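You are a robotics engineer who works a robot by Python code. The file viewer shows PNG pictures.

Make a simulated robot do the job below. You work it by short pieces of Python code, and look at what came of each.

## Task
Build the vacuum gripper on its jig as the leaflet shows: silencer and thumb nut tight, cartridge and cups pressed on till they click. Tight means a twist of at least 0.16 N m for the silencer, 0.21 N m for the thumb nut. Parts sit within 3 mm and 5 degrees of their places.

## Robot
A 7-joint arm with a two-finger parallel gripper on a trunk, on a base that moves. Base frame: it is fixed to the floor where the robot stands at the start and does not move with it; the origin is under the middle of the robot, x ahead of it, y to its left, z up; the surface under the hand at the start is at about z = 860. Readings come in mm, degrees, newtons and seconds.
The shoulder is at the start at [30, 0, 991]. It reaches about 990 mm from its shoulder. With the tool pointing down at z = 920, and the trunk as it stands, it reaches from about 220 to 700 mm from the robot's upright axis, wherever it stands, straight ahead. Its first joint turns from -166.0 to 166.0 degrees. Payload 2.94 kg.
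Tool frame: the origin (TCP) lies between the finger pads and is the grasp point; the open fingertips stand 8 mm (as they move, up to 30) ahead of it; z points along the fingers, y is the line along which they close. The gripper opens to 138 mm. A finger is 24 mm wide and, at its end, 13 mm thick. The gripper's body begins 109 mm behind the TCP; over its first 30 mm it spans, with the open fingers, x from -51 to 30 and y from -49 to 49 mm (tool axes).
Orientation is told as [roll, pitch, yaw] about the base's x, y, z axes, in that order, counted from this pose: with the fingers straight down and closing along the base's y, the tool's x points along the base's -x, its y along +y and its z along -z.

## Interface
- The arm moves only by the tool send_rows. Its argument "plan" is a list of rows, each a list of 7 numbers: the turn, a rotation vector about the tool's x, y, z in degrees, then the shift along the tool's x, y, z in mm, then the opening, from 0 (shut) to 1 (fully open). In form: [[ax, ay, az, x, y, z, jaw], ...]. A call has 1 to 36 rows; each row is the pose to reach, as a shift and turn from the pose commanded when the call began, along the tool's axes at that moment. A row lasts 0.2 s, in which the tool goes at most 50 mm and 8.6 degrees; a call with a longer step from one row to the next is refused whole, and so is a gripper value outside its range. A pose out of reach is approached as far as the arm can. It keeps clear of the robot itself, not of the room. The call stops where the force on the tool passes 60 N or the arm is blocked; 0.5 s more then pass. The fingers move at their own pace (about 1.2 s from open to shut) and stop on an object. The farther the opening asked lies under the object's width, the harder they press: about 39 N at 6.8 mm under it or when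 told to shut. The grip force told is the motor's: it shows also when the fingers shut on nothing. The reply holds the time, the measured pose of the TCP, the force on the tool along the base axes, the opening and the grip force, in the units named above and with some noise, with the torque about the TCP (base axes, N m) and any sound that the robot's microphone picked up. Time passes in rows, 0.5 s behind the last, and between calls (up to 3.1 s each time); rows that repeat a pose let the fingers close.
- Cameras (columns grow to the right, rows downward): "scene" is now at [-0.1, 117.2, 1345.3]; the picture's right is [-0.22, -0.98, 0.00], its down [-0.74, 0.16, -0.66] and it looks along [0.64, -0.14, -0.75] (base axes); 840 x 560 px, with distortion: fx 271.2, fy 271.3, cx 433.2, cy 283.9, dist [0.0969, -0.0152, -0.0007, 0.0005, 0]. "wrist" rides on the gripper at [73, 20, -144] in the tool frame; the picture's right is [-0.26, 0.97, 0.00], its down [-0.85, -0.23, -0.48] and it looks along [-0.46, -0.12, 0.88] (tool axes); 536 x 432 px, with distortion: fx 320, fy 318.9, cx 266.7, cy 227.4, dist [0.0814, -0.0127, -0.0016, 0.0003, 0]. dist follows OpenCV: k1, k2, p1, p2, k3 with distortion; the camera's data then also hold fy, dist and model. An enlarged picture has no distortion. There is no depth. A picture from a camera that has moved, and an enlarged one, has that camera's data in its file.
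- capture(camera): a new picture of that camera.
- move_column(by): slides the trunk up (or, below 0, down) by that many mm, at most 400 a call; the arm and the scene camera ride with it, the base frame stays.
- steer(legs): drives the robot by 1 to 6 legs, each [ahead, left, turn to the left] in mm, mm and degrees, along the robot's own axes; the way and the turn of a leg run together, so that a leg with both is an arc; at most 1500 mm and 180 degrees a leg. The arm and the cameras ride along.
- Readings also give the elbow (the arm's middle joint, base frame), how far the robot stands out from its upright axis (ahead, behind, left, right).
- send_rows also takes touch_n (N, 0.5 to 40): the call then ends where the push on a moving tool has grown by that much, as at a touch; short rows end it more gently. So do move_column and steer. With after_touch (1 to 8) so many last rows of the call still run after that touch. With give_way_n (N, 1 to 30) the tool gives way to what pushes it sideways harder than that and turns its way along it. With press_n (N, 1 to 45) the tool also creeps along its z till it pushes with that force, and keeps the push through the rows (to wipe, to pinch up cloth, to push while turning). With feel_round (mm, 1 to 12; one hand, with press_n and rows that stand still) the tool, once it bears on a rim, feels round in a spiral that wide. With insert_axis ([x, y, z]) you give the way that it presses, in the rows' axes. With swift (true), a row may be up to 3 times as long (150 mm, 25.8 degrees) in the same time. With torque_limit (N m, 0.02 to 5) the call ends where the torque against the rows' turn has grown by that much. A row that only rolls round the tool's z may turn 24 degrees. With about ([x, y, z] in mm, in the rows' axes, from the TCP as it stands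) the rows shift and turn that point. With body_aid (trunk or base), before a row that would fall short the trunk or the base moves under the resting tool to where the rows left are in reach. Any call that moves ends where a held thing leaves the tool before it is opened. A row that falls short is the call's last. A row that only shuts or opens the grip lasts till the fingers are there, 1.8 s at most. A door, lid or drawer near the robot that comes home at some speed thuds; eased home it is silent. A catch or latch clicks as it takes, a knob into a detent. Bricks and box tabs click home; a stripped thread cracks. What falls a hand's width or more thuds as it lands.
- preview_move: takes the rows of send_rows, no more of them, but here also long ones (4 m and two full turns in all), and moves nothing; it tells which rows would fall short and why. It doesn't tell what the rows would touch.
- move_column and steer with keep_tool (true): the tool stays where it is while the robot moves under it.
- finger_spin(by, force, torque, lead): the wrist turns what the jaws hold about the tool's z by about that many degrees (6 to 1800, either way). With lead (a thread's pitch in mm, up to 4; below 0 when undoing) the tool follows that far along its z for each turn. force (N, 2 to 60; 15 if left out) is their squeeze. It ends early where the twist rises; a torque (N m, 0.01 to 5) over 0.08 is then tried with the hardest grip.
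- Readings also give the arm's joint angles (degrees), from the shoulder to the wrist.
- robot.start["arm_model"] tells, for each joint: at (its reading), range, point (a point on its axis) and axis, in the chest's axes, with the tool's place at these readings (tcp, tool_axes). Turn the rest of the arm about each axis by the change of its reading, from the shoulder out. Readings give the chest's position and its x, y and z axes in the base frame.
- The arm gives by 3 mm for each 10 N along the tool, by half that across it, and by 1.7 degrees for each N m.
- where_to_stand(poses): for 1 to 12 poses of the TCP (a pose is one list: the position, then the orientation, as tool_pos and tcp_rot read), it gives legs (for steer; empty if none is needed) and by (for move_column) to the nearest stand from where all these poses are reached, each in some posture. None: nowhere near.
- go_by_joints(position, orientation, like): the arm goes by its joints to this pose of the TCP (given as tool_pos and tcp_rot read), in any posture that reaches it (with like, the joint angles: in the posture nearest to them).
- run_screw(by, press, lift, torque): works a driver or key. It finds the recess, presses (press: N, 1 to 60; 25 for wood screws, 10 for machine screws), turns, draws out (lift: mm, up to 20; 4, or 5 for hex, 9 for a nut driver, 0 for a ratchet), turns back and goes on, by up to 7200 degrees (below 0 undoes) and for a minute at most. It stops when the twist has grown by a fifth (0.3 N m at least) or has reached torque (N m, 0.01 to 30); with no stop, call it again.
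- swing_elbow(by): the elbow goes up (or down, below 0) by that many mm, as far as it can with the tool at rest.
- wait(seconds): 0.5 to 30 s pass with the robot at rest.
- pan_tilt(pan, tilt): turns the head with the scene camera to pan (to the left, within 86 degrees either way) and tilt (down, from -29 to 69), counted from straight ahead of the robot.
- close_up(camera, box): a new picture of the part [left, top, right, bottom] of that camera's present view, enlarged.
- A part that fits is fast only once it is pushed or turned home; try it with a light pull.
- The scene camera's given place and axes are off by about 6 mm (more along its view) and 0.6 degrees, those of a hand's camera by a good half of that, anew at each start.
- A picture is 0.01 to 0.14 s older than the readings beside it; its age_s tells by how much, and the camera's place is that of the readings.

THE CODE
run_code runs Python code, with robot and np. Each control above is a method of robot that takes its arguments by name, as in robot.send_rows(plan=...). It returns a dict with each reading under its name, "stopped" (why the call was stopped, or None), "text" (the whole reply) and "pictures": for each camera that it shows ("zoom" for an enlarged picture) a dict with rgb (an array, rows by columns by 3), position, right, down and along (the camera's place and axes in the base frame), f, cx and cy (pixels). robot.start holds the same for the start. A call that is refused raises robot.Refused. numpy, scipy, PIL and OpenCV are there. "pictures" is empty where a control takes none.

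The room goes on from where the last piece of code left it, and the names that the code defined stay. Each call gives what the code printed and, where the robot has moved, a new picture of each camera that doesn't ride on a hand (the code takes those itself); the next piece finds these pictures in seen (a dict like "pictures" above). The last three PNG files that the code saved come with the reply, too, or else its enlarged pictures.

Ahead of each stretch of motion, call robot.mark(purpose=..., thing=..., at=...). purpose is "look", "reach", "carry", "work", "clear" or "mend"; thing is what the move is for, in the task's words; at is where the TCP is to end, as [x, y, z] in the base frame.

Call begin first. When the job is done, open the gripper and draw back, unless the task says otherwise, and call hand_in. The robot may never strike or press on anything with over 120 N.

Request:
begin()

```text
The code runs in /workdir/runs/start0.
clock: 0.0
tool_pos: [390.2, 184.7, 1140.1]
tcp_rot: [0.0, 0.0, 0.0]
force: [-0.2, 0.6, -0.1]
ft_torque: [0.02, 0.02, 0.02]
finger_gap: 138.1
grasp_force: 0.1
joint angles: [-6.4, 4.4, 22.5, 81.0, -1.7, 95.0, 28.7]
elbow: [86.2, 21.5, 1348.7]
trunk travel left (down, up): [-211.0, 242.0]
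robot x, y, heading: [0.4, 1.3, -0.1]
stands out: [442.0, 283.0, 283.0, 283.0]
chest position: [1.2, 0.7, 991.1]
chest axes: [[1.0, 0.0, 0.0], [0.0, 1.0, 0.0], [0.0, 0.0, 1.0]]
head pan, tilt: [-12.6, 48.9]
at 0 s; pictures: scene
```

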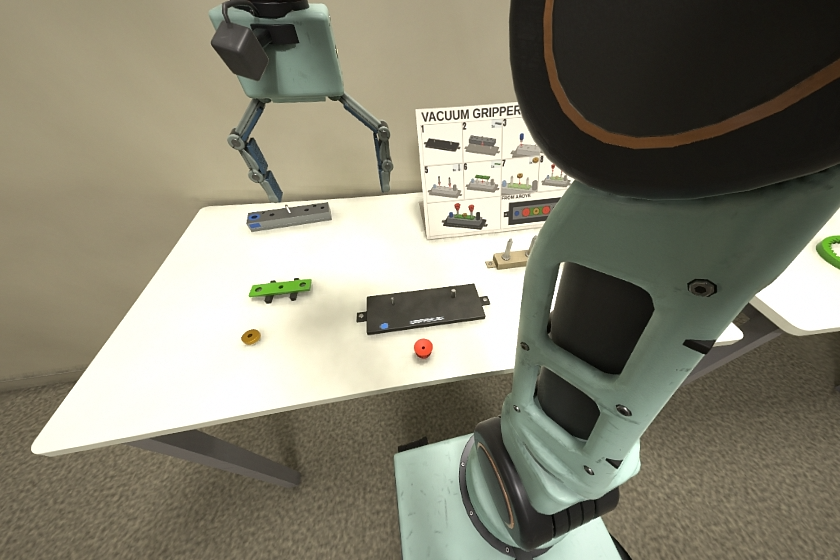

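```python
from PIL import Image
import cv2
print(robot.start.keys())
print(robot.start['arm_model'])
def sv(p,name):
    Image.fromarray(np.asarray(p['rgb']).astype(np.uint8)).save(name)
r=robot.capture(camera='wrist'); print(r['text']); print(r['pictures'].keys()); w0=r['pictures']['wrist']; sv(w0,'w0.png')
print({k:v for k,v in w0.items() if k!='rgb'})
r=robot.close_up(camera='scene',box=[400,95,600,245]); z0=r['pictures']['zoom']; sv(z0,'z0.png')
print({k:v for k,v in z0.items() if k!='rgb'})
r=robot.close_up(camera='scene',box=[220,180,540,380]); z1=r['pictures']['zoom']; sv(z1,'z1.png')
```

```text
dict_keys(['stopped', 'text', 'clock', 'tool_pos', 'tcp_rot', 'force', 'ft_torque', 'finger_gap', 'grasp_force', 'joint angles', 'elbow', 'trunk travel left (down, up)', 'robot x, y, heading', 'stands out', 'chest position', 'chest axes', 'head pan, tilt', 'pictures', 'arm_model'])
{'at': [-6.39, 4.4, 22.5, 80.97, -1.69, 94.95, 28.69], 'range': [[-164.0, 164.0], [-84.0, 118.0], [-147.0, 147.0], [2.0, 147.0], [-164.0, 164.0], [-115.0, 115.0], [-172.0, 172.0]], 'point': [[30.0, 0.0, -140.0], [30.0, 0.0, 0.0], [38.2, 0.9, 107.7], [87.3, 19.6, 356.5], [183.1, 70.9, 400.3], [391.1, 184.7, 420.9], [391.1, 184.7, 350.9]], 'axis': [[0.0, 0.0, -1.0], [-0.1113, 0.9938, 0.0], [0.0762, 0.0085, 0.9971], [-0.4821, 0.8756, 0.0294], [0.874, 0.4782, 0.0865], [-0.48, 0.8773, -0.0001], [0.0002, 0.0, -1.0]], 'slides': [False, False, False, False, False, False, False], 'tcp': [391.1, 184.7, 148.9], 'tool_axes': [[-1.0, 0.0001, -0.0002], [0.0001, 1.0, 0.0], [0.0002, 0.0, -1.0]]}
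taken
dict_keys(['wrist'])
{'position': array([ 319.1,  204.8, 1285.8]), 'right': array([2.621e-01, 9.651e-01, 2.000e-04]), 'down': array([ 0.8488, -0.2306,  0.4759]), 'along': array([ 0.4593, -0.1246, -0.8795]), 'f': 320.0, 'cx': 266.7, 'cy': 227.4, 'fy': 318.9, 'dist': array([ 0.0814, -0.0127, -0.0016,  0.0003,  0.    ]), 'model': 'radial', 'age_s': 0.019}
{'position': array([-1.0000e-01,  1.1720e+02,  1.3453e+03]), 'right': array([-0.2183, -0.9759,  0.    ]), 'down': array([-0.7352,  0.1645, -0.6575]), 'along': array([ 0.6417, -0.1435, -0.7534]), 'f': 1065.7, 'cx': 168.4, 'cy': 711.6, 'age_s': 0.029}
at 0 s; pictures: w0.png, z0.png, z1.png
```

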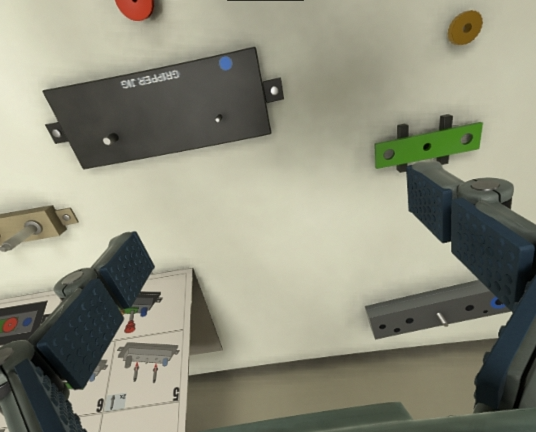

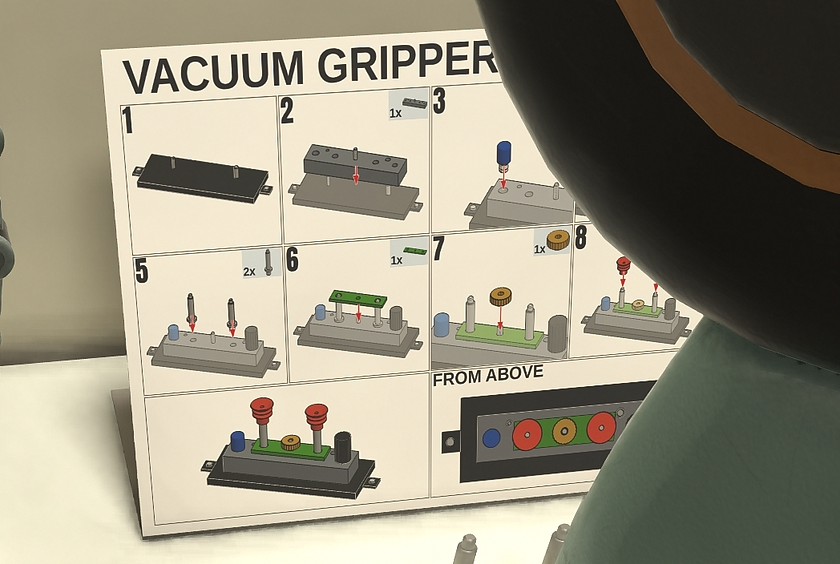

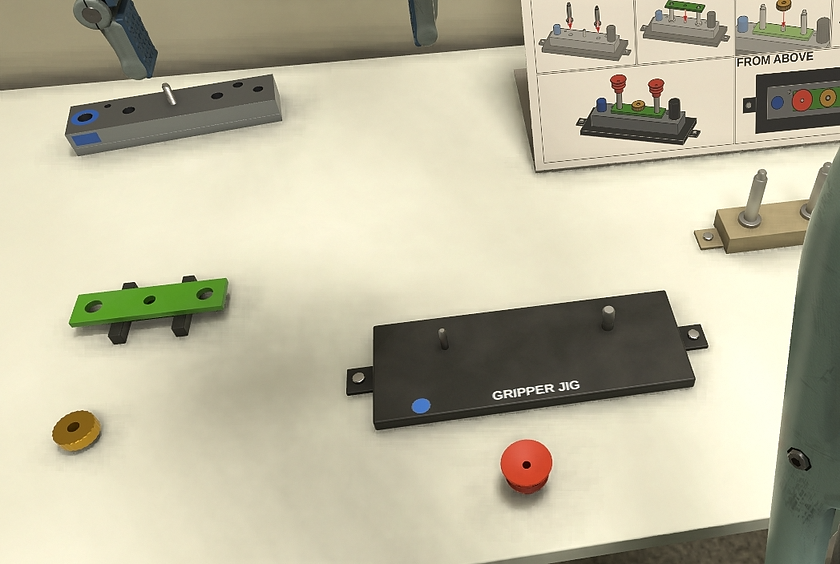

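```python
def zoom(box,name,cam='scene'):
    p=robot.close_up(camera=cam,box=box)['pictures']['zoom']; sv(p,name); return p
za=zoom([415,115,515,180],'za.png')
zb=zoom([420,155,560,205],'zb.png')
zc=zoom([425,185,565,240],'zc.png')
```

```text
at 0 s; pictures: za.png, zb.png, zc.png
```

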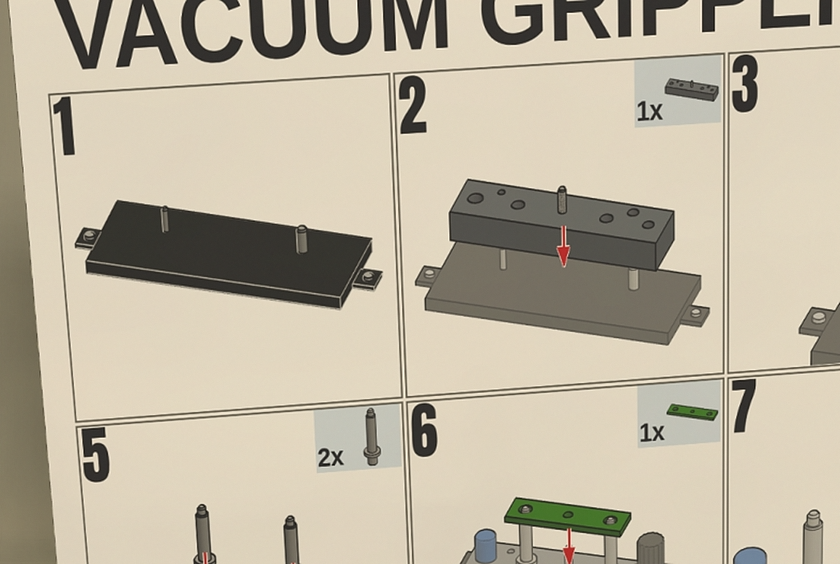

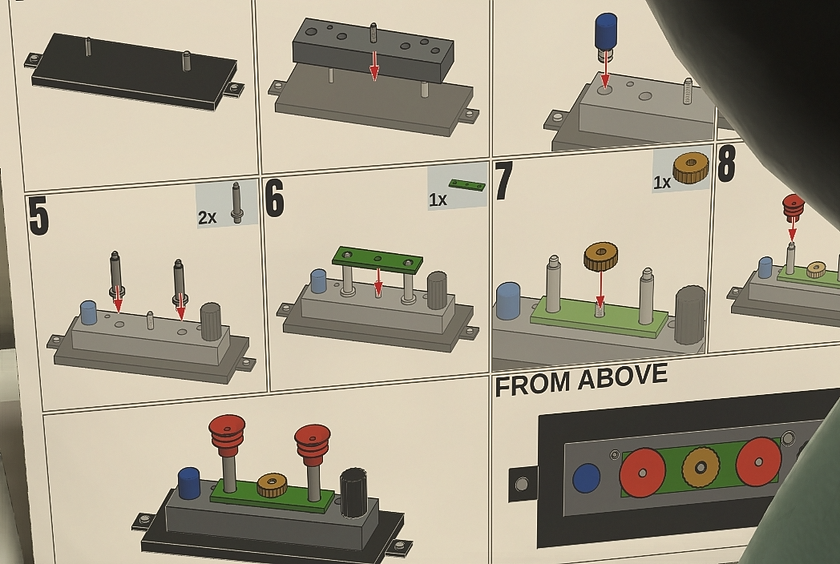

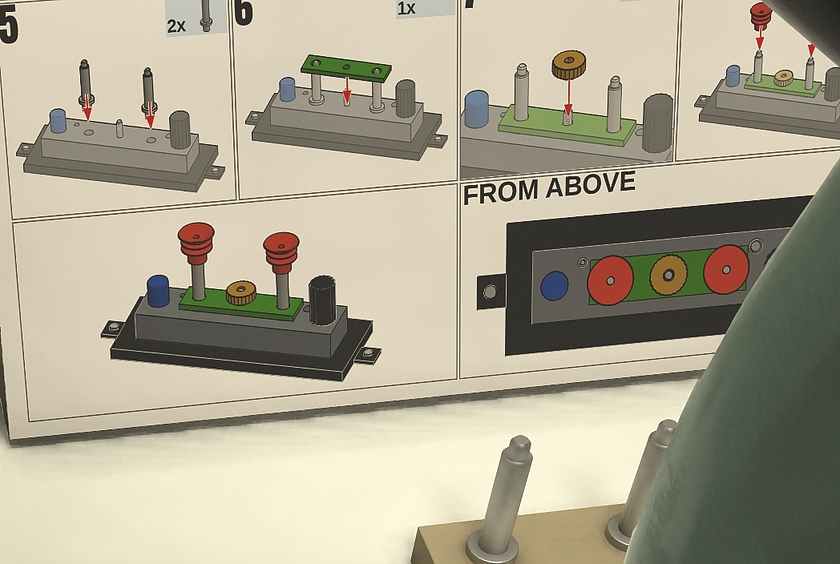

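```python
zblk=zoom([235,185,345,245],'za.png')
zjig=zoom([350,270,500,345],'zb.png')
zpl=zoom([225,265,335,355],'zc.png')
```

```text
at 0 s; pictures: za.png, zb.png, zc.png
```

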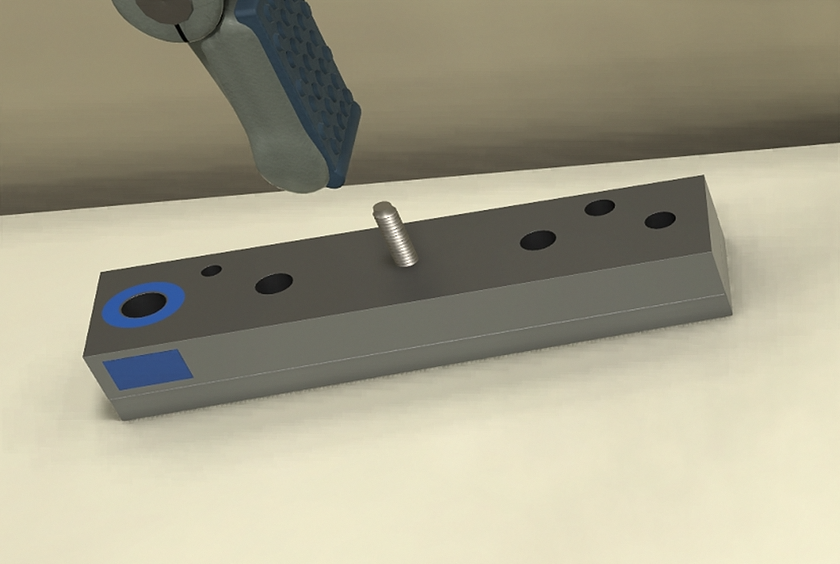

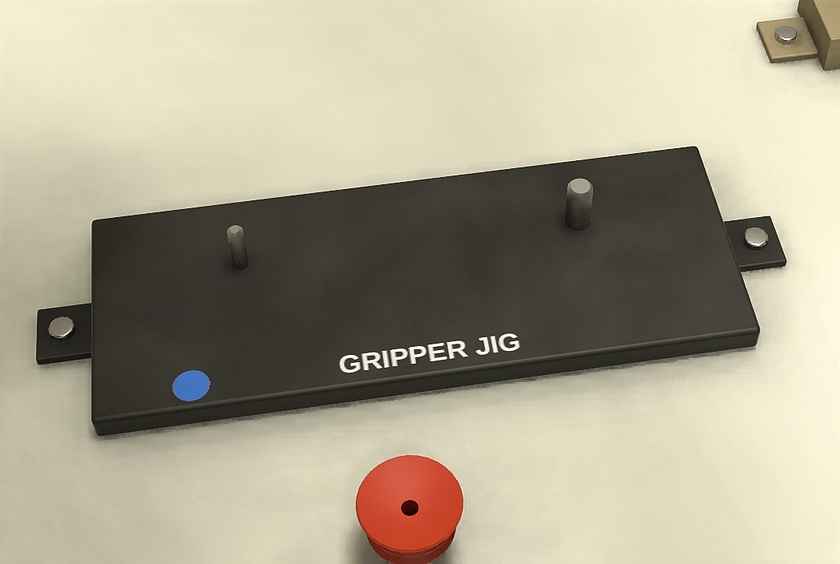

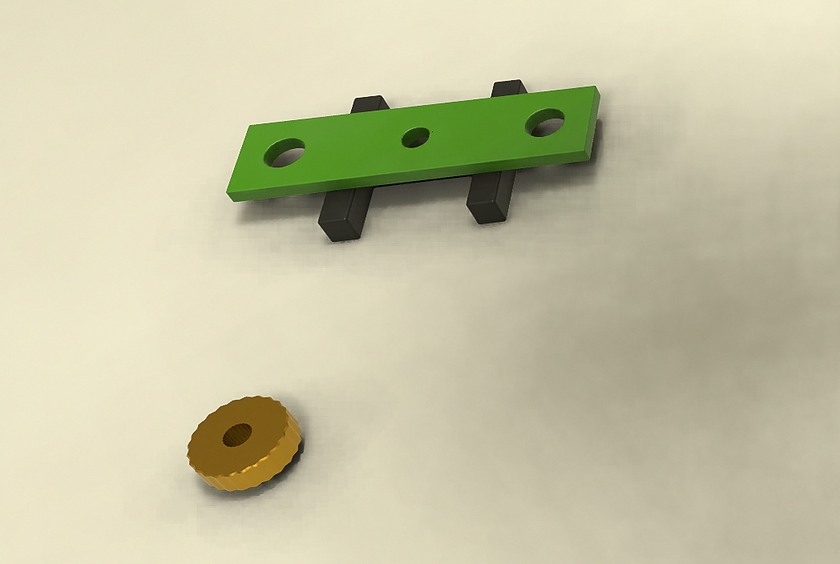

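```python
from scipy.spatial.transform import Rotation as Rot
from scipy.optimize import least_squares
np.set_printoptions(precision=2,suppress=True,linewidth=150)
def camR(p):
    M=np.array([p['right'],p['down'],p['along']],float).T
    u,s,vt=np.linalg.svd(M); return u@vt
def Kof(p): return np.array([[p['f'],0,p['cx']],[0,p.get('fy',p['f']),p['cy']],[0,0,1.]])
def ray(p,uv):
    d=p.get('dist'); d=np.zeros(5) if d is None else np.asarray(d,float)
    n=cv2.undistortPoints(np.array([[uv]],float),Kof(p),d)[0,0]
    v=camR(p)@np.array([n[0],n[1],1.]); return np.array(p['position'],float),v/np.linalg.norm(v)
def onz(p,uv,z):
    o,v=ray(p,uv); return o+v*(z-o[2])/v[2]
def proj(p,X):
    X=np.atleast_2d(np.array(X,float)); c=(X-np.array(p['position']))@camR(p)
    d=p.get('dist'); d=np.zeros(5) if d is None else np.asarray(d,float)
    return cv2.projectPoints(c,np.zeros(3),np.zeros(3),Kof(p),d)[0][:,0,:]
def tri(obs):
    A=np.zeros((3,3));b=np.zeros(3);rs=[]
    for p,uv in obs:
        o,v=ray(p,uv);M=np.eye(3)-np.outer(v,v);A+=M;b+=M@o;rs.append((o,M))
    X=np.linalg.solve(A,b); return X,[round(float(np.linalg.norm(M@(X-o))),2) for o,M in rs]
wblk=zoom([355,255,525,365],'za.png','wrist')
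wjig=zoom([35,20,295,185],'zb.png','wrist')
wpl=zoom([350,0,536,190],'zc.png','wrist')
for p in (wblk,wjig,wpl,zblk,zjig): print(p['rgb'].shape,{k:v for k,v in p.items() if k!='rgb'})
```

```text
(434, 536, 3) {'position': array([ 319.1,  204.8, 1285.8]), 'right': array([0.26, 0.97, 0.  ]), 'down': array([ 0.85, -0.23,  0.48]), 'along': array([ 0.46, -0.12, -0.88]), 'f': 1068.3, 'cx': -289.4, 'cy': -54.4, 'age_s': 0.019}
(434, 536, 3) {'position': array([ 319.1,  204.8, 1285.8]), 'right': array([0.26, 0.97, 0.  ]), 'down': array([ 0.85, -0.23,  0.48]), 'along': array([ 0.46, -0.12, -0.88]), 'f': 681.8, 'cx': 475.8, 'cy': 467.5, 'age_s': 0.019}
(434, 536, 3) {'position': array([ 319.1,  204.8, 1285.8]), 'right': array([0.26, 0.97, 0.  ]), 'down': array([ 0.85, -0.23,  0.48]), 'along': array([ 0.46, -0.12, -0.88]), 'f': 757.7, 'cx': -106.1, 'cy': 517.9, 'age_s': 0.019}
(564, 840, 3) {'position': array([  -0.1,  117.2, 1345.3]), 'right': array([-0.22, -0.98,  0.  ]), 'down': array([-0.74,  0.16, -0.66]), 'along': array([ 0.64, -0.14, -0.75]), 'f': 2204.9, 'cx': 1542.4, 'cy': 826.2, 'age_s': 0.029}
(564, 840, 3) {'position': array([  -0.1,  117.2, 1345.3]), 'right': array([-0.22, -0.98,  0.  ]), 'down': array([-0.74,  0.16, -0.66]), 'along': array([ 0.64, -0.14, -0.75]), 'f': 1530.6, 'cx': 465.5, 'cy': 149.5, 'age_s': 0.029}
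at 0 s; pictures: za.png, zb.png, zc.png
```

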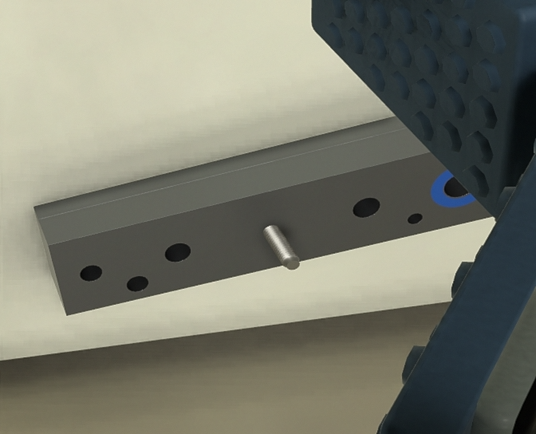

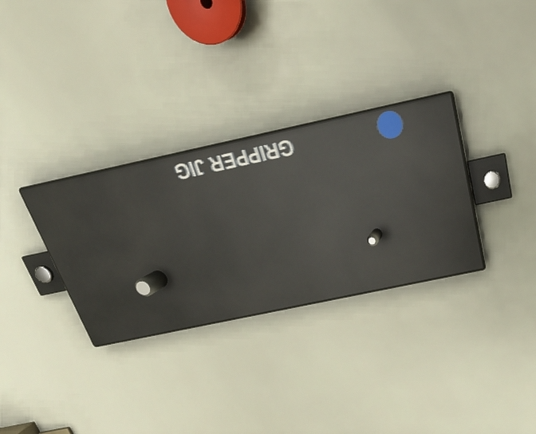

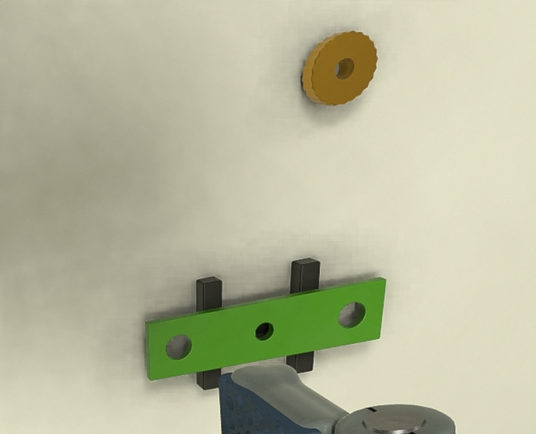

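```python
pairs={
'blk_sil':((zblk,(660,220)),(wblk,(91,273))),
'blk_bigdow':((zblk,(599.5,207.5)),(wblk,(137.5,283.5))),
'blk_stemR':((zblk,(538,240)),(wblk,(178,252.5))),
'blk_stemL':((zblk,(274,283.5)),(wblk,(366.5,207.5))),
'blk_smdow':((zblk,(211.5,271)),(wblk,(415,218.5))),
'blk_studtop':((zblk,(383,207)),(wblk,(293,264))),
'blk_cFR':((zblk,(704,175.5)),(wblk,(67,315))),
'blk_cNR':((zblk,(712,252)),(wblk,(49,245))),
'blk_cNRb':((zblk,(732,315)),(wblk,(34,207))),
'jig_dot':((zjig,(191,385.5)),(wjig,(390,124.5))),
'jig_smtop':((zjig,(235,230)),(wjig,(372.5,240.5))),
'jig_bigtop':((zjig,(580.5,186)),(wjig,(142.5,288))),
'jig_FL':((zjig,(92,220)),(wjig,(484,270))),
'jig_FR':((zjig,(697,146)),(wjig,(95,347))),
'jig_NR':((zjig,(760,329)),(wjig,(19,189))),
'jig_NL':((zjig,(92,420)),(wjig,(453,92))),
'jig_boltL':((zjig,(61,326)),(wjig,(492,180))),
'jig_boltR':((zjig,(756,236)),(wjig,(42,275))),
'pl_L':((zpl,(284,152.5)),(wpl,(351.5,315))),
'pl_M':((zpl,(415.5,137.5)),(wpl,(264.5,331))),
'pl_R':((zpl,(545,122.5)),(wpl,(179,347))),
'nut':((zpl,(237,435)),(wpl,(345,68.5))),
'cup':((zjig,(410,507.5)),(wjig,(207,1))),
}
T0={}
for k,o in pairs.items():
    X,res=tri(o);T0[k]=X;print(k,X,res)
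```

```text
blk_sil [796.88 290.98 854.91] [1.05, 1.05]
blk_bigdow [813.24 315.18 853.5 ] [1.26, 1.26]
blk_stemR [795.19 337.59 853.78] [1.85, 1.85]
blk_stemL [785.42 433.09 855.9 ] [3.25, 3.25]
blk_smdow [800.49 458.12 855.29] [3.46, 3.46]
blk_studtop [792.93 386.37 877.1 ] [2.73, 2.73]
blk_cFR [827.83 275.32 853.25] [0.73, 0.73]
blk_cNR [769.99 270.88 855.13] [1.25, 1.25]
blk_cNRb [766.86 270.42 828.47] [1.07, 1.07]
jig_dot [319.69 152.42 861.95] [3.23, 3.23]
jig_smtop [373.29 126.69 881.18] [2.54, 2.54]
jig_bigtop [362.24  -9.16 886.06] [0.82, 0.82]
jig_FL [411.08 183.09 856.89] [2.33, 2.33]
jig_FR [390.81 -69.09 863.13] [0.64, 0.64]
jig_NR [294.93 -61.12 866.6 ] [1.51, 1.51]
jig_NL [313.76 189.9  860.69] [3.9, 3.9]
jig_boltL [363.01 199.61 854.1 ] [3.54, 3.54]
jig_boltR [341.44 -77.72 861.45] [0.58, 0.58]
pl_L [483.61 418.53 861.16] [5.02, 5.02]
pl_M [480.64 372.29 860.55] [4.71, 4.71]
pl_R [477.73 325.83 860.03] [4.25, 4.25]
nut [360.46 412.47 861.68] [5.89, 5.89]
cup [244.03  84.46 879.22] [3.2, 3.2]
at 0 s; pictures: none, as the robot has not moved
```

```python
s0=robot.start['pictures']['scene']
for uv in [(32,447),(200,207),(415,190),(250,415),(515,368),(742,335),(800,330),(755,296)]:
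    print(uv,onz(s0,uv,850),onz(s0,uv,860))
print('leg foot',onz(s0,(296,485),0),onz(s0,(298,472),0))
print('leaflet',onz(s0,(427,239),850),onz(s0,(535,228),850))
print('stem rack',onz(s0,(506,258),870),onz(s0,(530,256),870))
print('blk',onz(zblk,(406,262),880), onz(zblk,(124,420),850),onz(zblk,(732,315),850))
print(robot.where_to_stand(poses=[[750,370,870,0,0,-85],[350,60,890,0,0,-95]]))
print(robot.where_to_stand(poses=[[750,370,870,0,0,95],[350,60,890,0,0,85]]))
```

```text
(32, 447) [240.28 665.39 850.  ] [235.43 654.32 860.  ]
(200, 207) [868.86 633.87 850.  ] [851.32 623.44 860.  ]
(415, 190) [850.37  -9.29 850.  ] [833.19  -6.74 860.  ]
(250, 415) [208.33 379.2  850.  ] [204.12 373.91 860.  ]
(515, 368) [183.05 -81.52 850.  ] [179.35 -77.5  860.  ]
(742, 335) [ 163.34 -530.06  850.  ] [ 160.04 -517.    860.  ]
(800, 330) [ 152.54 -638.8   850.  ] [ 149.46 -623.54  860.  ]
(755, 296) [ 237.49 -640.65  850.  ] [ 232.69 -625.35  860.  ]
leg foot [256.62 602.29   0.  ] [296.76 600.34   0.  ]
leaflet [589.72   3.23 850.  ] [ 566.79 -311.41  850.  ]
stem rack [ 449.05 -170.88  870.  ] [ 442.4  -231.56  870.  ]
blk [749.24 369.56 880.  ] [718.71 472.82 850.  ] [735.4 263.1 850. ]
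{'stopped': None, 'text': 'legs: [[225.0, 225.0, 0.0]]\nby: -100.0', 'legs': [[225.0, 225.0, 0.0]], 'by': -100.0, 'pictures': {}}
{'stopped': None, 'text': 'legs: [[225.0, 225.0, 0.0]]\nby: -100.0', 'legs': [[225.0, 225.0, 0.0]], 'by': -100.0, 'pictures': {}}
at 0 s; pictures: scene
```

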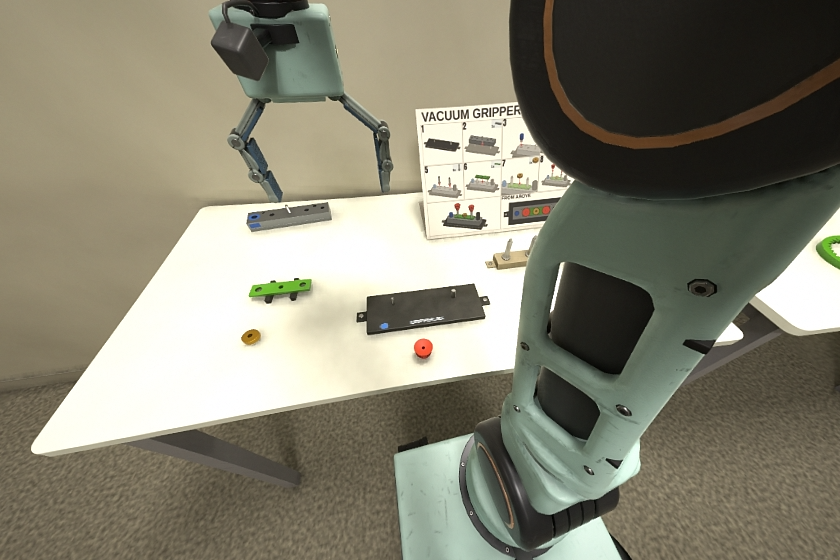

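```python
zb=zoom([250,380,650,560],'za.png')
for z in (700,780,820,850):
    print(z,onz(s0,(395,453),z),onz(s0,(475,433),z),onz(s0,(403,559),z),onz(s0,(620,559),z))
print(onz(s0,(398,445),100),onz(s0,(427,438),100),onz(s0,(398,445),300))
def R_of(rpy):
    return Rot.from_euler('xyz',rpy,degrees=True).as_matrix()@np.diag([-1.,1,-1])
def rpy_of(R): return Rot.from_matrix(R@np.diag([-1.,1,-1])).as_euler('xyz',degrees=True)
def row_to(p0,R0,p,R,jaw):
    return list(np.degrees(Rot.from_matrix(R0.T@R).as_rotvec()))+list(R0.T@(np.array(p,float)-p0))+[jaw]
p0=np.array(robot.start['tool_pos']);R0=R_of([0,0,0])
for x in (680,700,715,730):
  for yaw in (88,-92):
    r=robot.preview_move(plan=[row_to(p0,R0,[x,60,960],R_of([0,0,yaw]),1),row_to(p0,R0,[x,60,872],R_of([0,0,yaw]),1)])
    print(x,yaw,r['text'])
print(r.keys())
```

```text
700 [127.85 167.04 700.  ] [125.86  -0.59 700.  ] [-14.35 170.49 700.  ] [ -83.33 -168.82  700.  ]
780 [111.99 160.86 780.  ] [110.24  14.01 780.  ] [-12.58 163.88 780.  ] [ -73.01 -133.36  780.  ]
820 [104.05 157.78 820.  ] [102.44  21.31 820.  ] [-11.7  160.58 820.  ] [ -67.85 -115.63  820.  ]
850 [ 98.11 155.46 850.  ] [ 96.58  26.79 850.  ] [-11.03 158.1  850.  ] [ -63.98 -102.34  850.  ]
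[269.96 198.9  100.  ] [267.42  82.98 100.  ] [226.58 185.78 300.  ]
680 88 every row is in reach
680 -92 every row is in reach
700 88 every row is in reach
700 -92 every row is in reach
715 88 would fall short: row 1, 2 (row 1: the arm is stretched; short by 26.0 mm and 5.0 degrees; another posture of the arm reaches the last pose; with body_aid the robot looks for a place from which the rows are in reach)
715 -92 would fall short: row 1, 2 (row 1: the arm is stretched; short by 25.0 mm and 6.0 degrees; another posture of the arm reaches the last pose; with body_aid the robot looks for a place from which the rows are in reach)
730 88 would fall short: row 1, 2 (row 1: the arm is stretched; short by 50.0 mm and 11.0 degrees; the last pose is in reach with the trunk moved by 50.0 mm; with body_aid the robot looks for a place from which the rows are in reach)
730 -92 would fall short: row 1, 2 (row 1: the arm is stretched; short by 50.0 mm and 11.0 degrees; the last pose is in reach with the trunk moved by 50.0 mm; with body_aid the robot looks for a place from which the rows are in reach)
dict_keys(['stopped', 'text', 'would fall short', 'pictures'])
at 0 s; pictures: scene, za.png
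```

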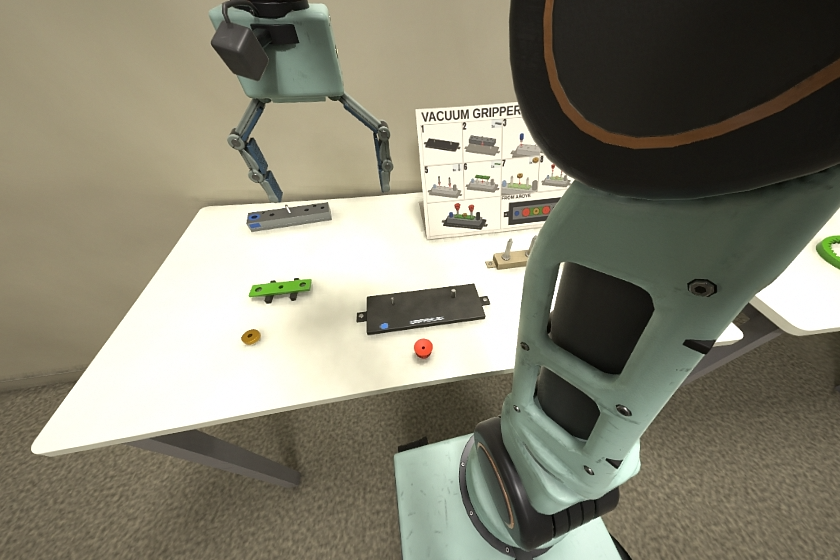

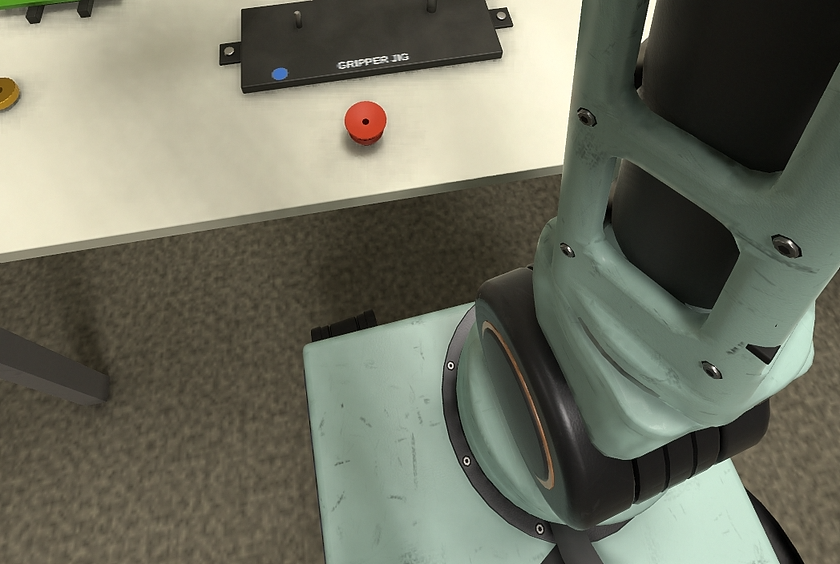

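```python
r=robot.capture(camera='wrist'); print(r.keys()); print(r['pictures']['wrist']['position'])
W={'w0':w0}
# keep start enlargements for later calibration
w0jigL=zoom([190,35,295,145],'t.png','wrist'); w0jigR=zoom([35,80,145,175],'t.png','wrist')
w0pl=zoom([368,105,490,180],'t.png','wrist'); w0nut=zoom([420,0,510,72],'t.png','wrist'); w0rack=zoom([0,190,90,262],'t.png','wrist')
s0rack=zoom([470,220,560,280],'za.png'); s0cup=zoom([385,322,465,375],'zb.png')
import os; os.remove('t.png')
robot.mark(purpose='reach',thing='manifold block',at=[741,367,875])
r=robot.steer(legs=[[60,300,0]]); print(r['text']); last=r
```

```text
dict_keys(['stopped', 'text', 'taken', 'pictures'])
[ 319.1  204.8 1285.8]
clock: 3.2
tool_pos: [450.4, 483.7, 1141.0]
tcp_rot: [0.0, 0.0, 0.1]
force: [0.0, 0.4, -0.1]
ft_torque: [0.02, 0.0, 0.02]
finger_gap: 138.1
grasp_force: 0.0
joint angles: [-6.4, 4.4, 22.5, 80.9, -1.7, 95.0, 28.7]
elbow: [145.8, 318.4, 1346.7]
trunk travel left (down, up): [-211.0, 242.0]
robot x, y, heading: [62.6, 298.5, 0.1]
stands out: [442.0, 283.0, 283.0, 283.0]
chest position: [59.0, 297.5, 991.7]
chest axes: [[1.0, 0.0015, -0.0001], [-0.0015, 1.0, 0.0002], [0.0001, -0.0002, 1.0]]
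head pan, tilt: [-12.6, 48.9]
at 3 s; pictures: scene, za.png, zb.png
```

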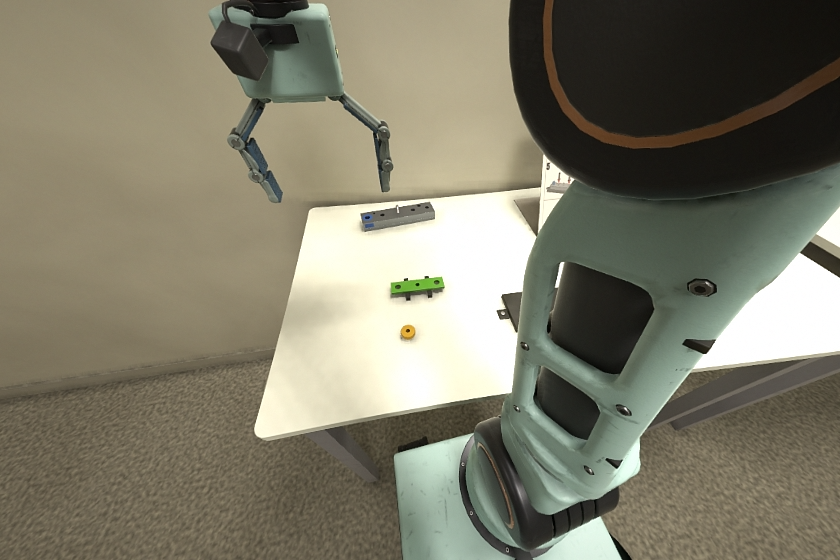

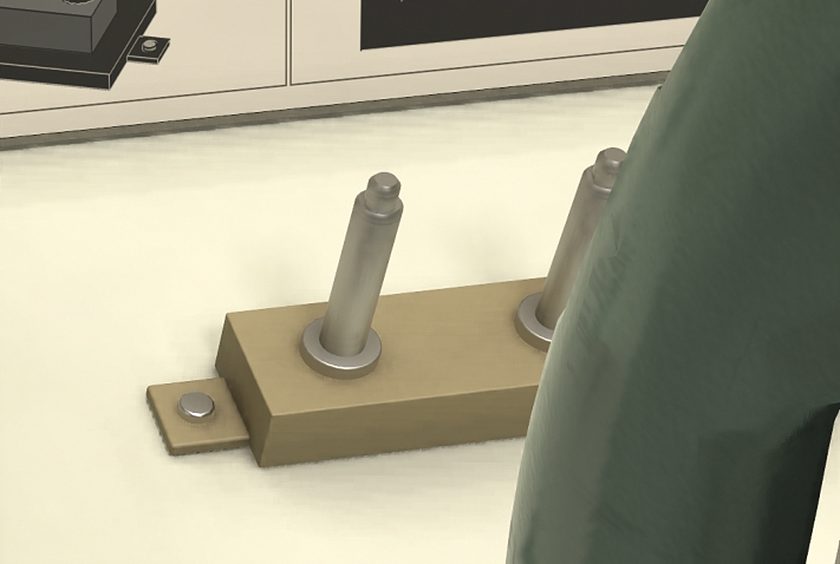

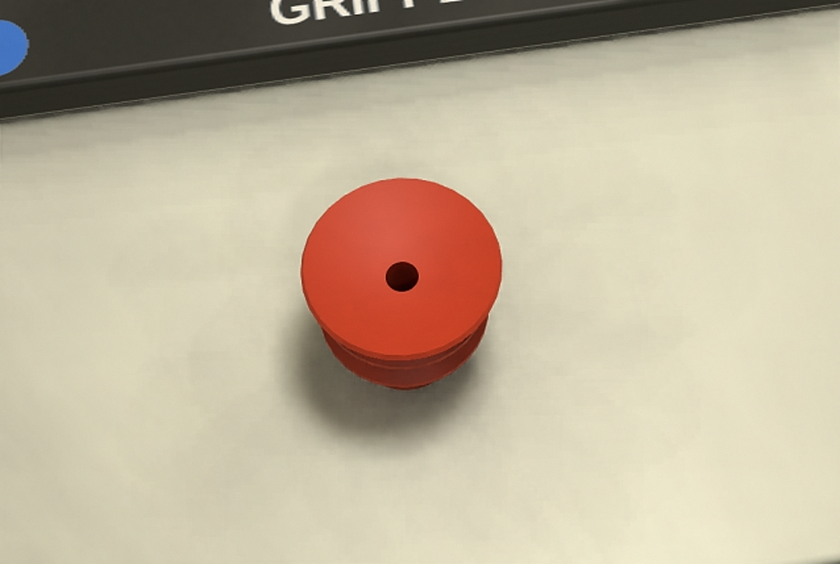

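```python
def zoom(box,name=None,cam='scene'):
    p=robot.close_up(camera=cam,box=[float(b) for b in box])['pictures']['zoom']
    if name: sv(p,name)
    return p
def cap(cam='wrist',name=None):
    p=robot.capture(camera=cam)['pictures'][cam]
    if name: sv(p,name)
    return p
def zoom_at(p,X,half,name=None,cam='wrist'):
    uv=proj(p,X)[0]; H,Wd=p['rgb'].shape[:2]; hw=half; hh=half*H/Wd
    u=np.clip(uv[0],hw,Wd-hw); v=np.clip(uv[1],hh,H-hh)
    return zoom([round(u-hw),round(v-hh),round(u+hw),round(v+hh)],name,cam)
s1=seen['scene']; w1=cap('wrist','w.png')
print(s1['position'],w1['position'],w1['right'],w1['along'])
LOG=[(robot.start,w0),(last,w1)]
s1blk=zoom([350,185,450,245],'za.png'); s1pl=zoom([365,268,475,345])
w1blk=zoom_at(w1,[741,367,880],95,'zb.png'); w1pl=zoom_at(w1,[478,370,870],80)
for k,uv in [('blk_sil',(426,207))]: print(tri([(s1,uv),pairs[k][0]]))
```

```text
[  59.8  415.  1345.3] [ 380.4  502.3 1284.4] [0.26 0.97 0.  ] [ 0.46 -0.12 -0.88]
(array([759.73, 281.74, 878.71]), [0.56, 0.56])
at 3 s; pictures: w.png, za.png, zb.png
```

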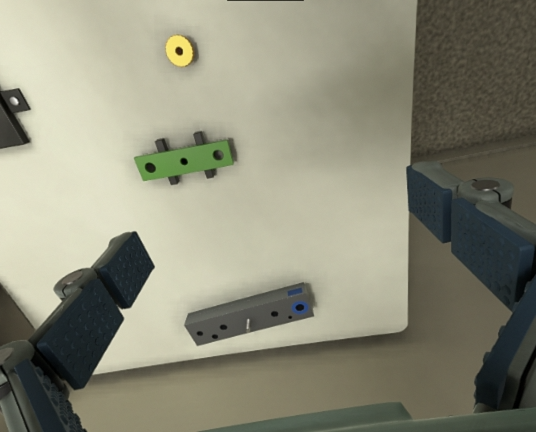

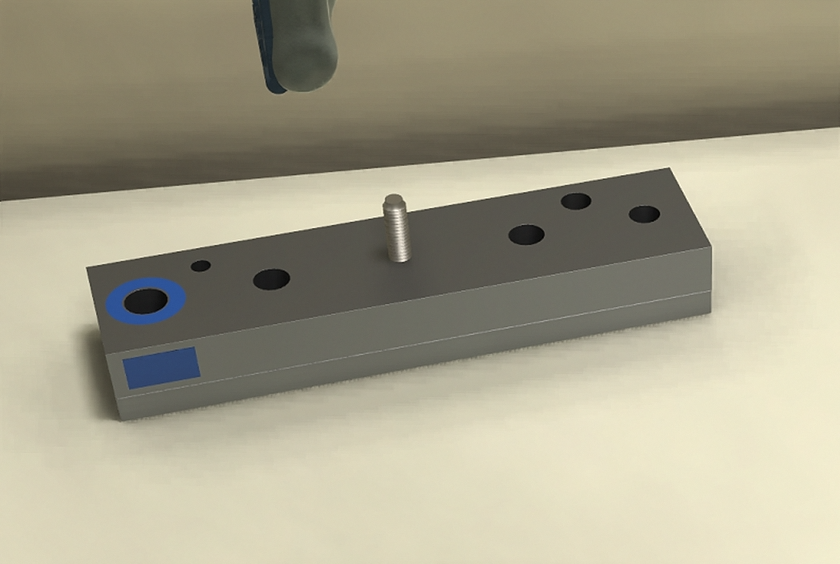

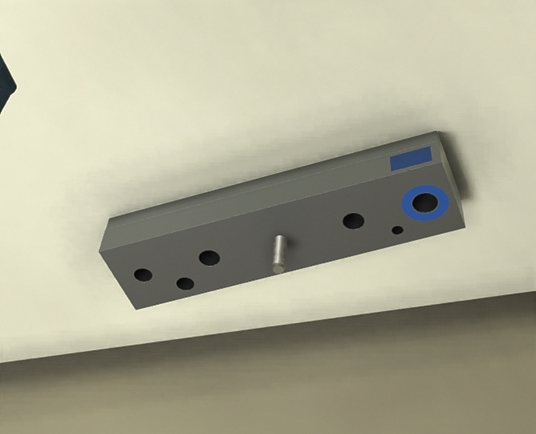

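```python
np.set_printoptions(precision=4)
for p in (w0,w1,s0,s1): print(p['position'],p['right'],p['down'],p['along'])
print(np.degrees(Rot.from_matrix(camR(w1)@camR(w0).T).as_rotvec()),np.degrees(Rot.from_matrix(camR(s1)@camR(s0).T).as_rotvec()))
np.set_printoptions(precision=2)
from scipy.ndimage import map_coordinates, gaussian_filter
def blob(p,uv,rad,dark=True):
    g=np.asarray(p['rgb'],float).max(2); u,v=int(round(uv[0])),int(round(uv[1]))
    sub=gaussian_filter(g,0.7)[v-rad:v+rad+1,u-rad:u+rad+1]
    cin=np.median(sub[rad-2:rad+3,rad-2:rad+3]); cout=np.median(np.r_[sub[0],sub[-1],sub[:,0],sub[:,-1]])
    m=(sub<(cin*0.35+cout*0.65)).astype(np.uint8)
    n,lab=cv2.connectedComponents(m); mm=(lab==lab[rad,rad]).astype(np.uint8)
    c=max(cv2.findContours(mm,cv2.RETR_EXTERNAL,cv2.CHAIN_APPROX_NONE)[0],key=len)
    e=cv2.fitEllipse(c); return (e[0][0]+u-rad,e[0][1]+v-rad),e[1]
g1={'blk_sil':((644,214),(143,275)),'blk_bigdow':((576,201),(185,284)),'blk_stemR':((526,234.5),(209,258)),'blk_stemL':((271.5,279.5),(353,221)),'blk_smdow':((201,266),(397.5,230))}
for k,(a,b) in g1.items():
    a0=blob(zblk,pairs[k][0][1],26)[0]; b0=blob(wblk,pairs[k][1][1],18)[0]; a1=blob(s1blk,a,26)[0]; b1=blob(w1blk,b,14)[0]
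    print(k,np.array([a0,b0,a1,b1]).ravel(),tri([(zblk,a0),(s1blk,a1)]),tri([(wblk,b0),(w1blk,b1)]))
```

```text
[ 319.1  204.8 1285.8] [0.2621 0.9651 0.0002] [ 0.8488 -0.2306  0.4759] [ 0.4593 -0.1246 -0.8795]
[ 380.4  502.3 1284.4] [0.2595 0.9658 0.0004] [ 0.8495 -0.2285  0.4755] [ 0.4593 -0.1231 -0.8797]
[  -0.1  117.2 1345.3] [-0.2183 -0.9759  0.    ] [-0.7352  0.1645 -0.6575] [ 0.6417 -0.1435 -0.7534]
[  59.8  415.  1345.3] [-0.2169 -0.9762 -0.0002] [-0.7356  0.1635 -0.6574] [ 0.6418 -0.1424 -0.7535]
[0.018  0.0204 0.1526] [0.0114 0.0081 0.0846]
blk_sil [659.82 219.88  90.59 272.68 643.94 213.94 142.59 274.42] (array([753.5 , 280.51, 882.22]), [0.24, 0.24]) (array([755.13, 284.62, 890.29]), [1.26, 1.26])
blk_bigdow [599.47 207.27 137.09 283.33 575.74 200.9  184.74 283.21] (array([766.77, 302.58, 882.23]), [0.24, 0.24]) (array([768.61, 306.61, 890.36]), [1.29, 1.29])
blk_stemR [537.71 239.94 177.19 252.02 526.14 234.51 208.8  257.44] (array([750.16, 323.33, 882.15]), [0.24, 0.24]) (array([752.13, 327.52, 890.43]), [1.27, 1.27])
blk_stemL [273.79 283.41 365.81 207.19 271.22 279.03 353.02 220.58] (array([743.48, 413.1 , 881.77]), [0.26, 0.26]) (array([745.98, 417.3 , 890.69]), [1.3, 1.3])
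blk_smdow [211.   270.5  414.39 218.08 200.37 265.62 396.97 229.81] (array([756.67, 436.21, 881.78]), [0.27, 0.27]) (array([759.37, 440.2 , 890.79]), [1.25, 1.25])
at 3 s; pictures: none, as the robot has not moved
```

```python
np.set_printoptions(precision=4)
for i in range(3):
    r=robot.wait(seconds=0.5); p=cap(); print(r['clock'],r['tool_pos'],r['tcp_rot'],r['force'],r['joint angles'],p['position'],p['right'],p['along'])
np.set_printoptions(precision=2)
```

```text
3.7 [450.3, 483.9, 1141.0] [0.0, 0.0, 0.1] [-0.5, -0.2, 0.4] [-6.4, 4.4, 22.5, 81.0, -1.7, 94.9, 28.7] [ 380.2  502.5 1284.4] [0.2596 0.9657 0.0007] [ 0.4595 -0.1229 -0.8797]
4.2 [450.3, 484.0, 1141.0] [0.0, 0.0, 0.1] [0.3, 0.3, 1.0] [-6.4, 4.4, 22.5, 81.0, -1.7, 95.0, 28.7] [ 380.2  502.6 1284.4] [0.2596 0.9657 0.0007] [ 0.4595 -0.1229 -0.8797]
4.7 [450.3, 484.0, 1141.0] [0.0, 0.0, 0.1] [0.3, -0.6, -0.1] [-6.4, 4.4, 22.5, 81.0, -1.7, 95.0, 28.7] [ 380.2  502.6 1284.4] [0.2596 0.9658 0.0007] [ 0.4595 -0.1229 -0.8797]
at 5 s; pictures: scene
```

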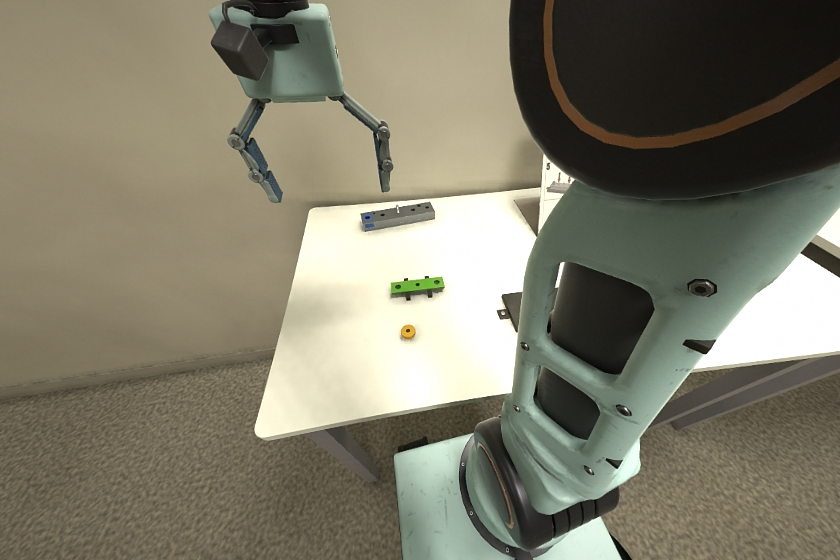

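```python
from scipy.spatial.transform import Slerp
from scipy.ndimage import gaussian_filter1d
class St: pass
S=St(); S.p=np.array(r['tool_pos'],float); S.R=R_of(r['tcp_rot']); S.jaw=1.0; S.last=r
def brief(r):
    print('t',r['clock'],'pos',r['tool_pos'],'rot',r['tcp_rot'],'F',r['force'],'T',r['ft_torque'],'gap',r['finger_gap'],'grip',r['grasp_force'],'q',r['joint angles'],'stop',r['stopped'])
    known=('clock','tool_pos','tcp_rot','force:','ft_torque','finger_gap','grasp_force','joint angles','elbow','trunk travel','robot x','stands out','chest','head pan')
    for l in r['text'].split('\n'):
        if not l.startswith(known): print('  >>',l)
def sync(r,rot=True):
    S.p=np.array(r['tool_pos'],float)
    if rot: S.R=R_of(r['tcp_rot'])
def asR(o): 
    if o is None: return S.R
    o=np.array(o,float)
    if o.shape==(3,3): return o
    if o.shape==(): return R_of([0,0,float(o)])
    return R_of(o)
def path(pts,ori=None,gap=None,step=38,astep=7.0,rot_span=(0,1),jaw_span=(0,0.8),round_mm=18,nmin=2,dyaw=None):
    P=np.vstack([S.p]+[np.array(q,float) for q in pts]); R1=asR(ori)
    d=np.r_[0,np.cumsum(np.linalg.norm(np.diff(P,axis=0),axis=1))]+np.arange(len(P))*1e-6; L=d[-1]
    s=np.linspace(0,L,600); D=np.stack([np.interp(s,d,P[:,i]) for i in range(3)],1)
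    if len(P)>2 and round_mm>0:
        E=np.vstack([2*D[0]-D[:0:-1],D,2*D[-1]-D[-2::-1]]); D=gaussian_filter1d(E,round_mm/(L/599),axis=0)[599:1199]
    dd=np.r_[0,np.cumsum(np.linalg.norm(np.diff(D,axis=0),axis=1))]+np.arange(600)*1e-9; u=dd/dd[-1]
    rv=Rot.from_matrix(S.R.T@R1).as_rotvec(); ang=np.degrees(np.linalg.norm(rv))
    j1=S.jaw if gap is None else float(np.clip(gap/138,0,1))
    def span(x,sp): return np.clip((x-sp[0])/(sp[1]-sp[0]),0,1)
    fr=span(u,rot_span)
    cost=np.r_[0,np.cumsum(gaussian_filter1d(np.maximum(np.diff(dd)/step,np.diff(fr)*ang/astep),12,mode='nearest'))]
    for n in range(max(nmin,int(np.ceil(cost[-1]))),80):
        v=np.minimum(1,np.minimum(np.arange(1,n+1),np.arange(n,0,-1))/2.5); t=np.cumsum(v)/v.sum()
        uu=np.interp(t*cost[-1],cost,u); Q=np.stack([np.interp(uu,u,D[:,i]) for i in range(3)],1); f=span(uu,rot_span)
        if np.linalg.norm(np.diff(np.vstack([S.p,Q]),axis=0),axis=1).max()<=step*1.15 and np.diff(np.r_[0,f]).max()*ang<=astep*1.15: break
    rows=[[float(x) for x in list(np.degrees(rv)*f[i])+list(S.R.T@(Q[i]-S.p))+[S.jaw+(j1-S.jaw)*span(uu[i],jaw_span)]] for i in range(n)]
    return rows,P[-1],R1,j1
def go(pts,ori=None,gap=None,send=None,check=True,**kw):
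    rows,p1,R1,j1=path(pts,ori,gap,**kw)
    if check:
        pv=robot.preview_move(plan=rows)
        if 'every row is in reach' not in pv['text']: raise RuntimeError(pv['text'])
    r=robot.send_rows(plan=rows,**(send or {})); S.p,S.R,S.jaw,S.last=p1,R1,j1,r
    if r['stopped']: sync(r,rot=False)
    brief(r); print('   rows',len(rows),'cmd',S.p,'read-cmd',np.array(r['tool_pos'])-S.p); return r
def grip(gap,n=1):
    S.jaw=float(np.clip(gap/138,0,1)); r=robot.send_rows(plan=[[0,0,0,0,0,0,S.jaw]]*n); S.last=r; brief(r); return r
def look(name=None):
    p=cap('wrist',name); p['cmd']=(S.p.copy(),S.R.copy()); p['read']=(np.array(S.last['tool_pos']),R_of(S.last['tcp_rot'])); p['gap']=S.last['finger_gap']; LOG.append((S.last,p))
    print('   cam in tool (cmd)',S.R.T@(p['position']-S.p),'(read)',p['read'][1].T@(p['position']-p['read'][0])); return p
robot.mark(purpose='reach',thing='manifold block',at=[742,370,945])
r=go([[670,385,1010],[742,370,945]],-85.8,85,round_mm=30,rot_span=(0,0.9))
print(r['pictures'].keys())
w2=look('w.png')
```

```text
t 8.0 pos [742.5, 369.6, 942.9] rot [-0.1, 0.0, -85.8] F [0.7, 0.5, 0.3] T [0.02, 0.0, -0.01] gap 84.8 grip 0.1 q [-5.1, 52.7, 2.9, 37.5, -2.3, 89.9, 92.8] stop None
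  >> joints allow a turn about the tool's z of: [80.0, -280.0]
   rows 14 cmd [742. 370. 945.] read-cmd [ 0.5 -0.4 -2.1]
dict_keys([])
   cam in tool (cmd) [  71.74   22.61 -142.6 ] (read) [  72.17   21.89 -144.74]
at 8 s; pictures: scene, w.png
```

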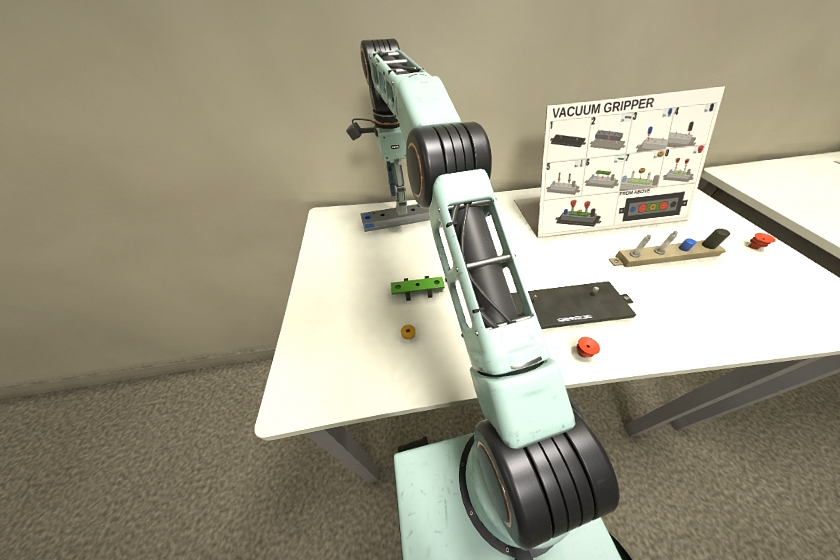

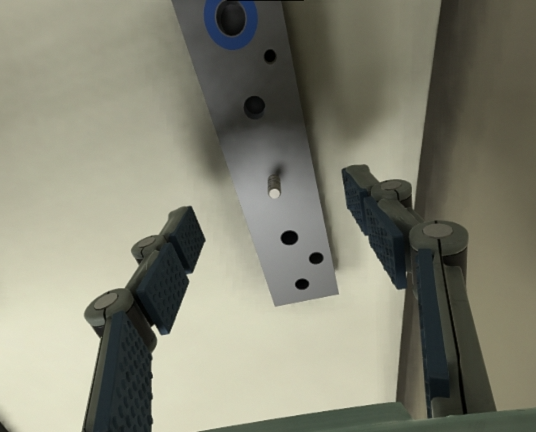

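```python
s2=seen['scene']
zl=zoom([530,80,730,240],'za.png'); zl2=zoom([620,98,722,188],'zb.png'); s2rack=zoom([605,205,785,285],'zc.png')
s2jig=zoom([505,270,645,365])
```

```text
at 8 s; pictures: za.png, zb.png, zc.png
```

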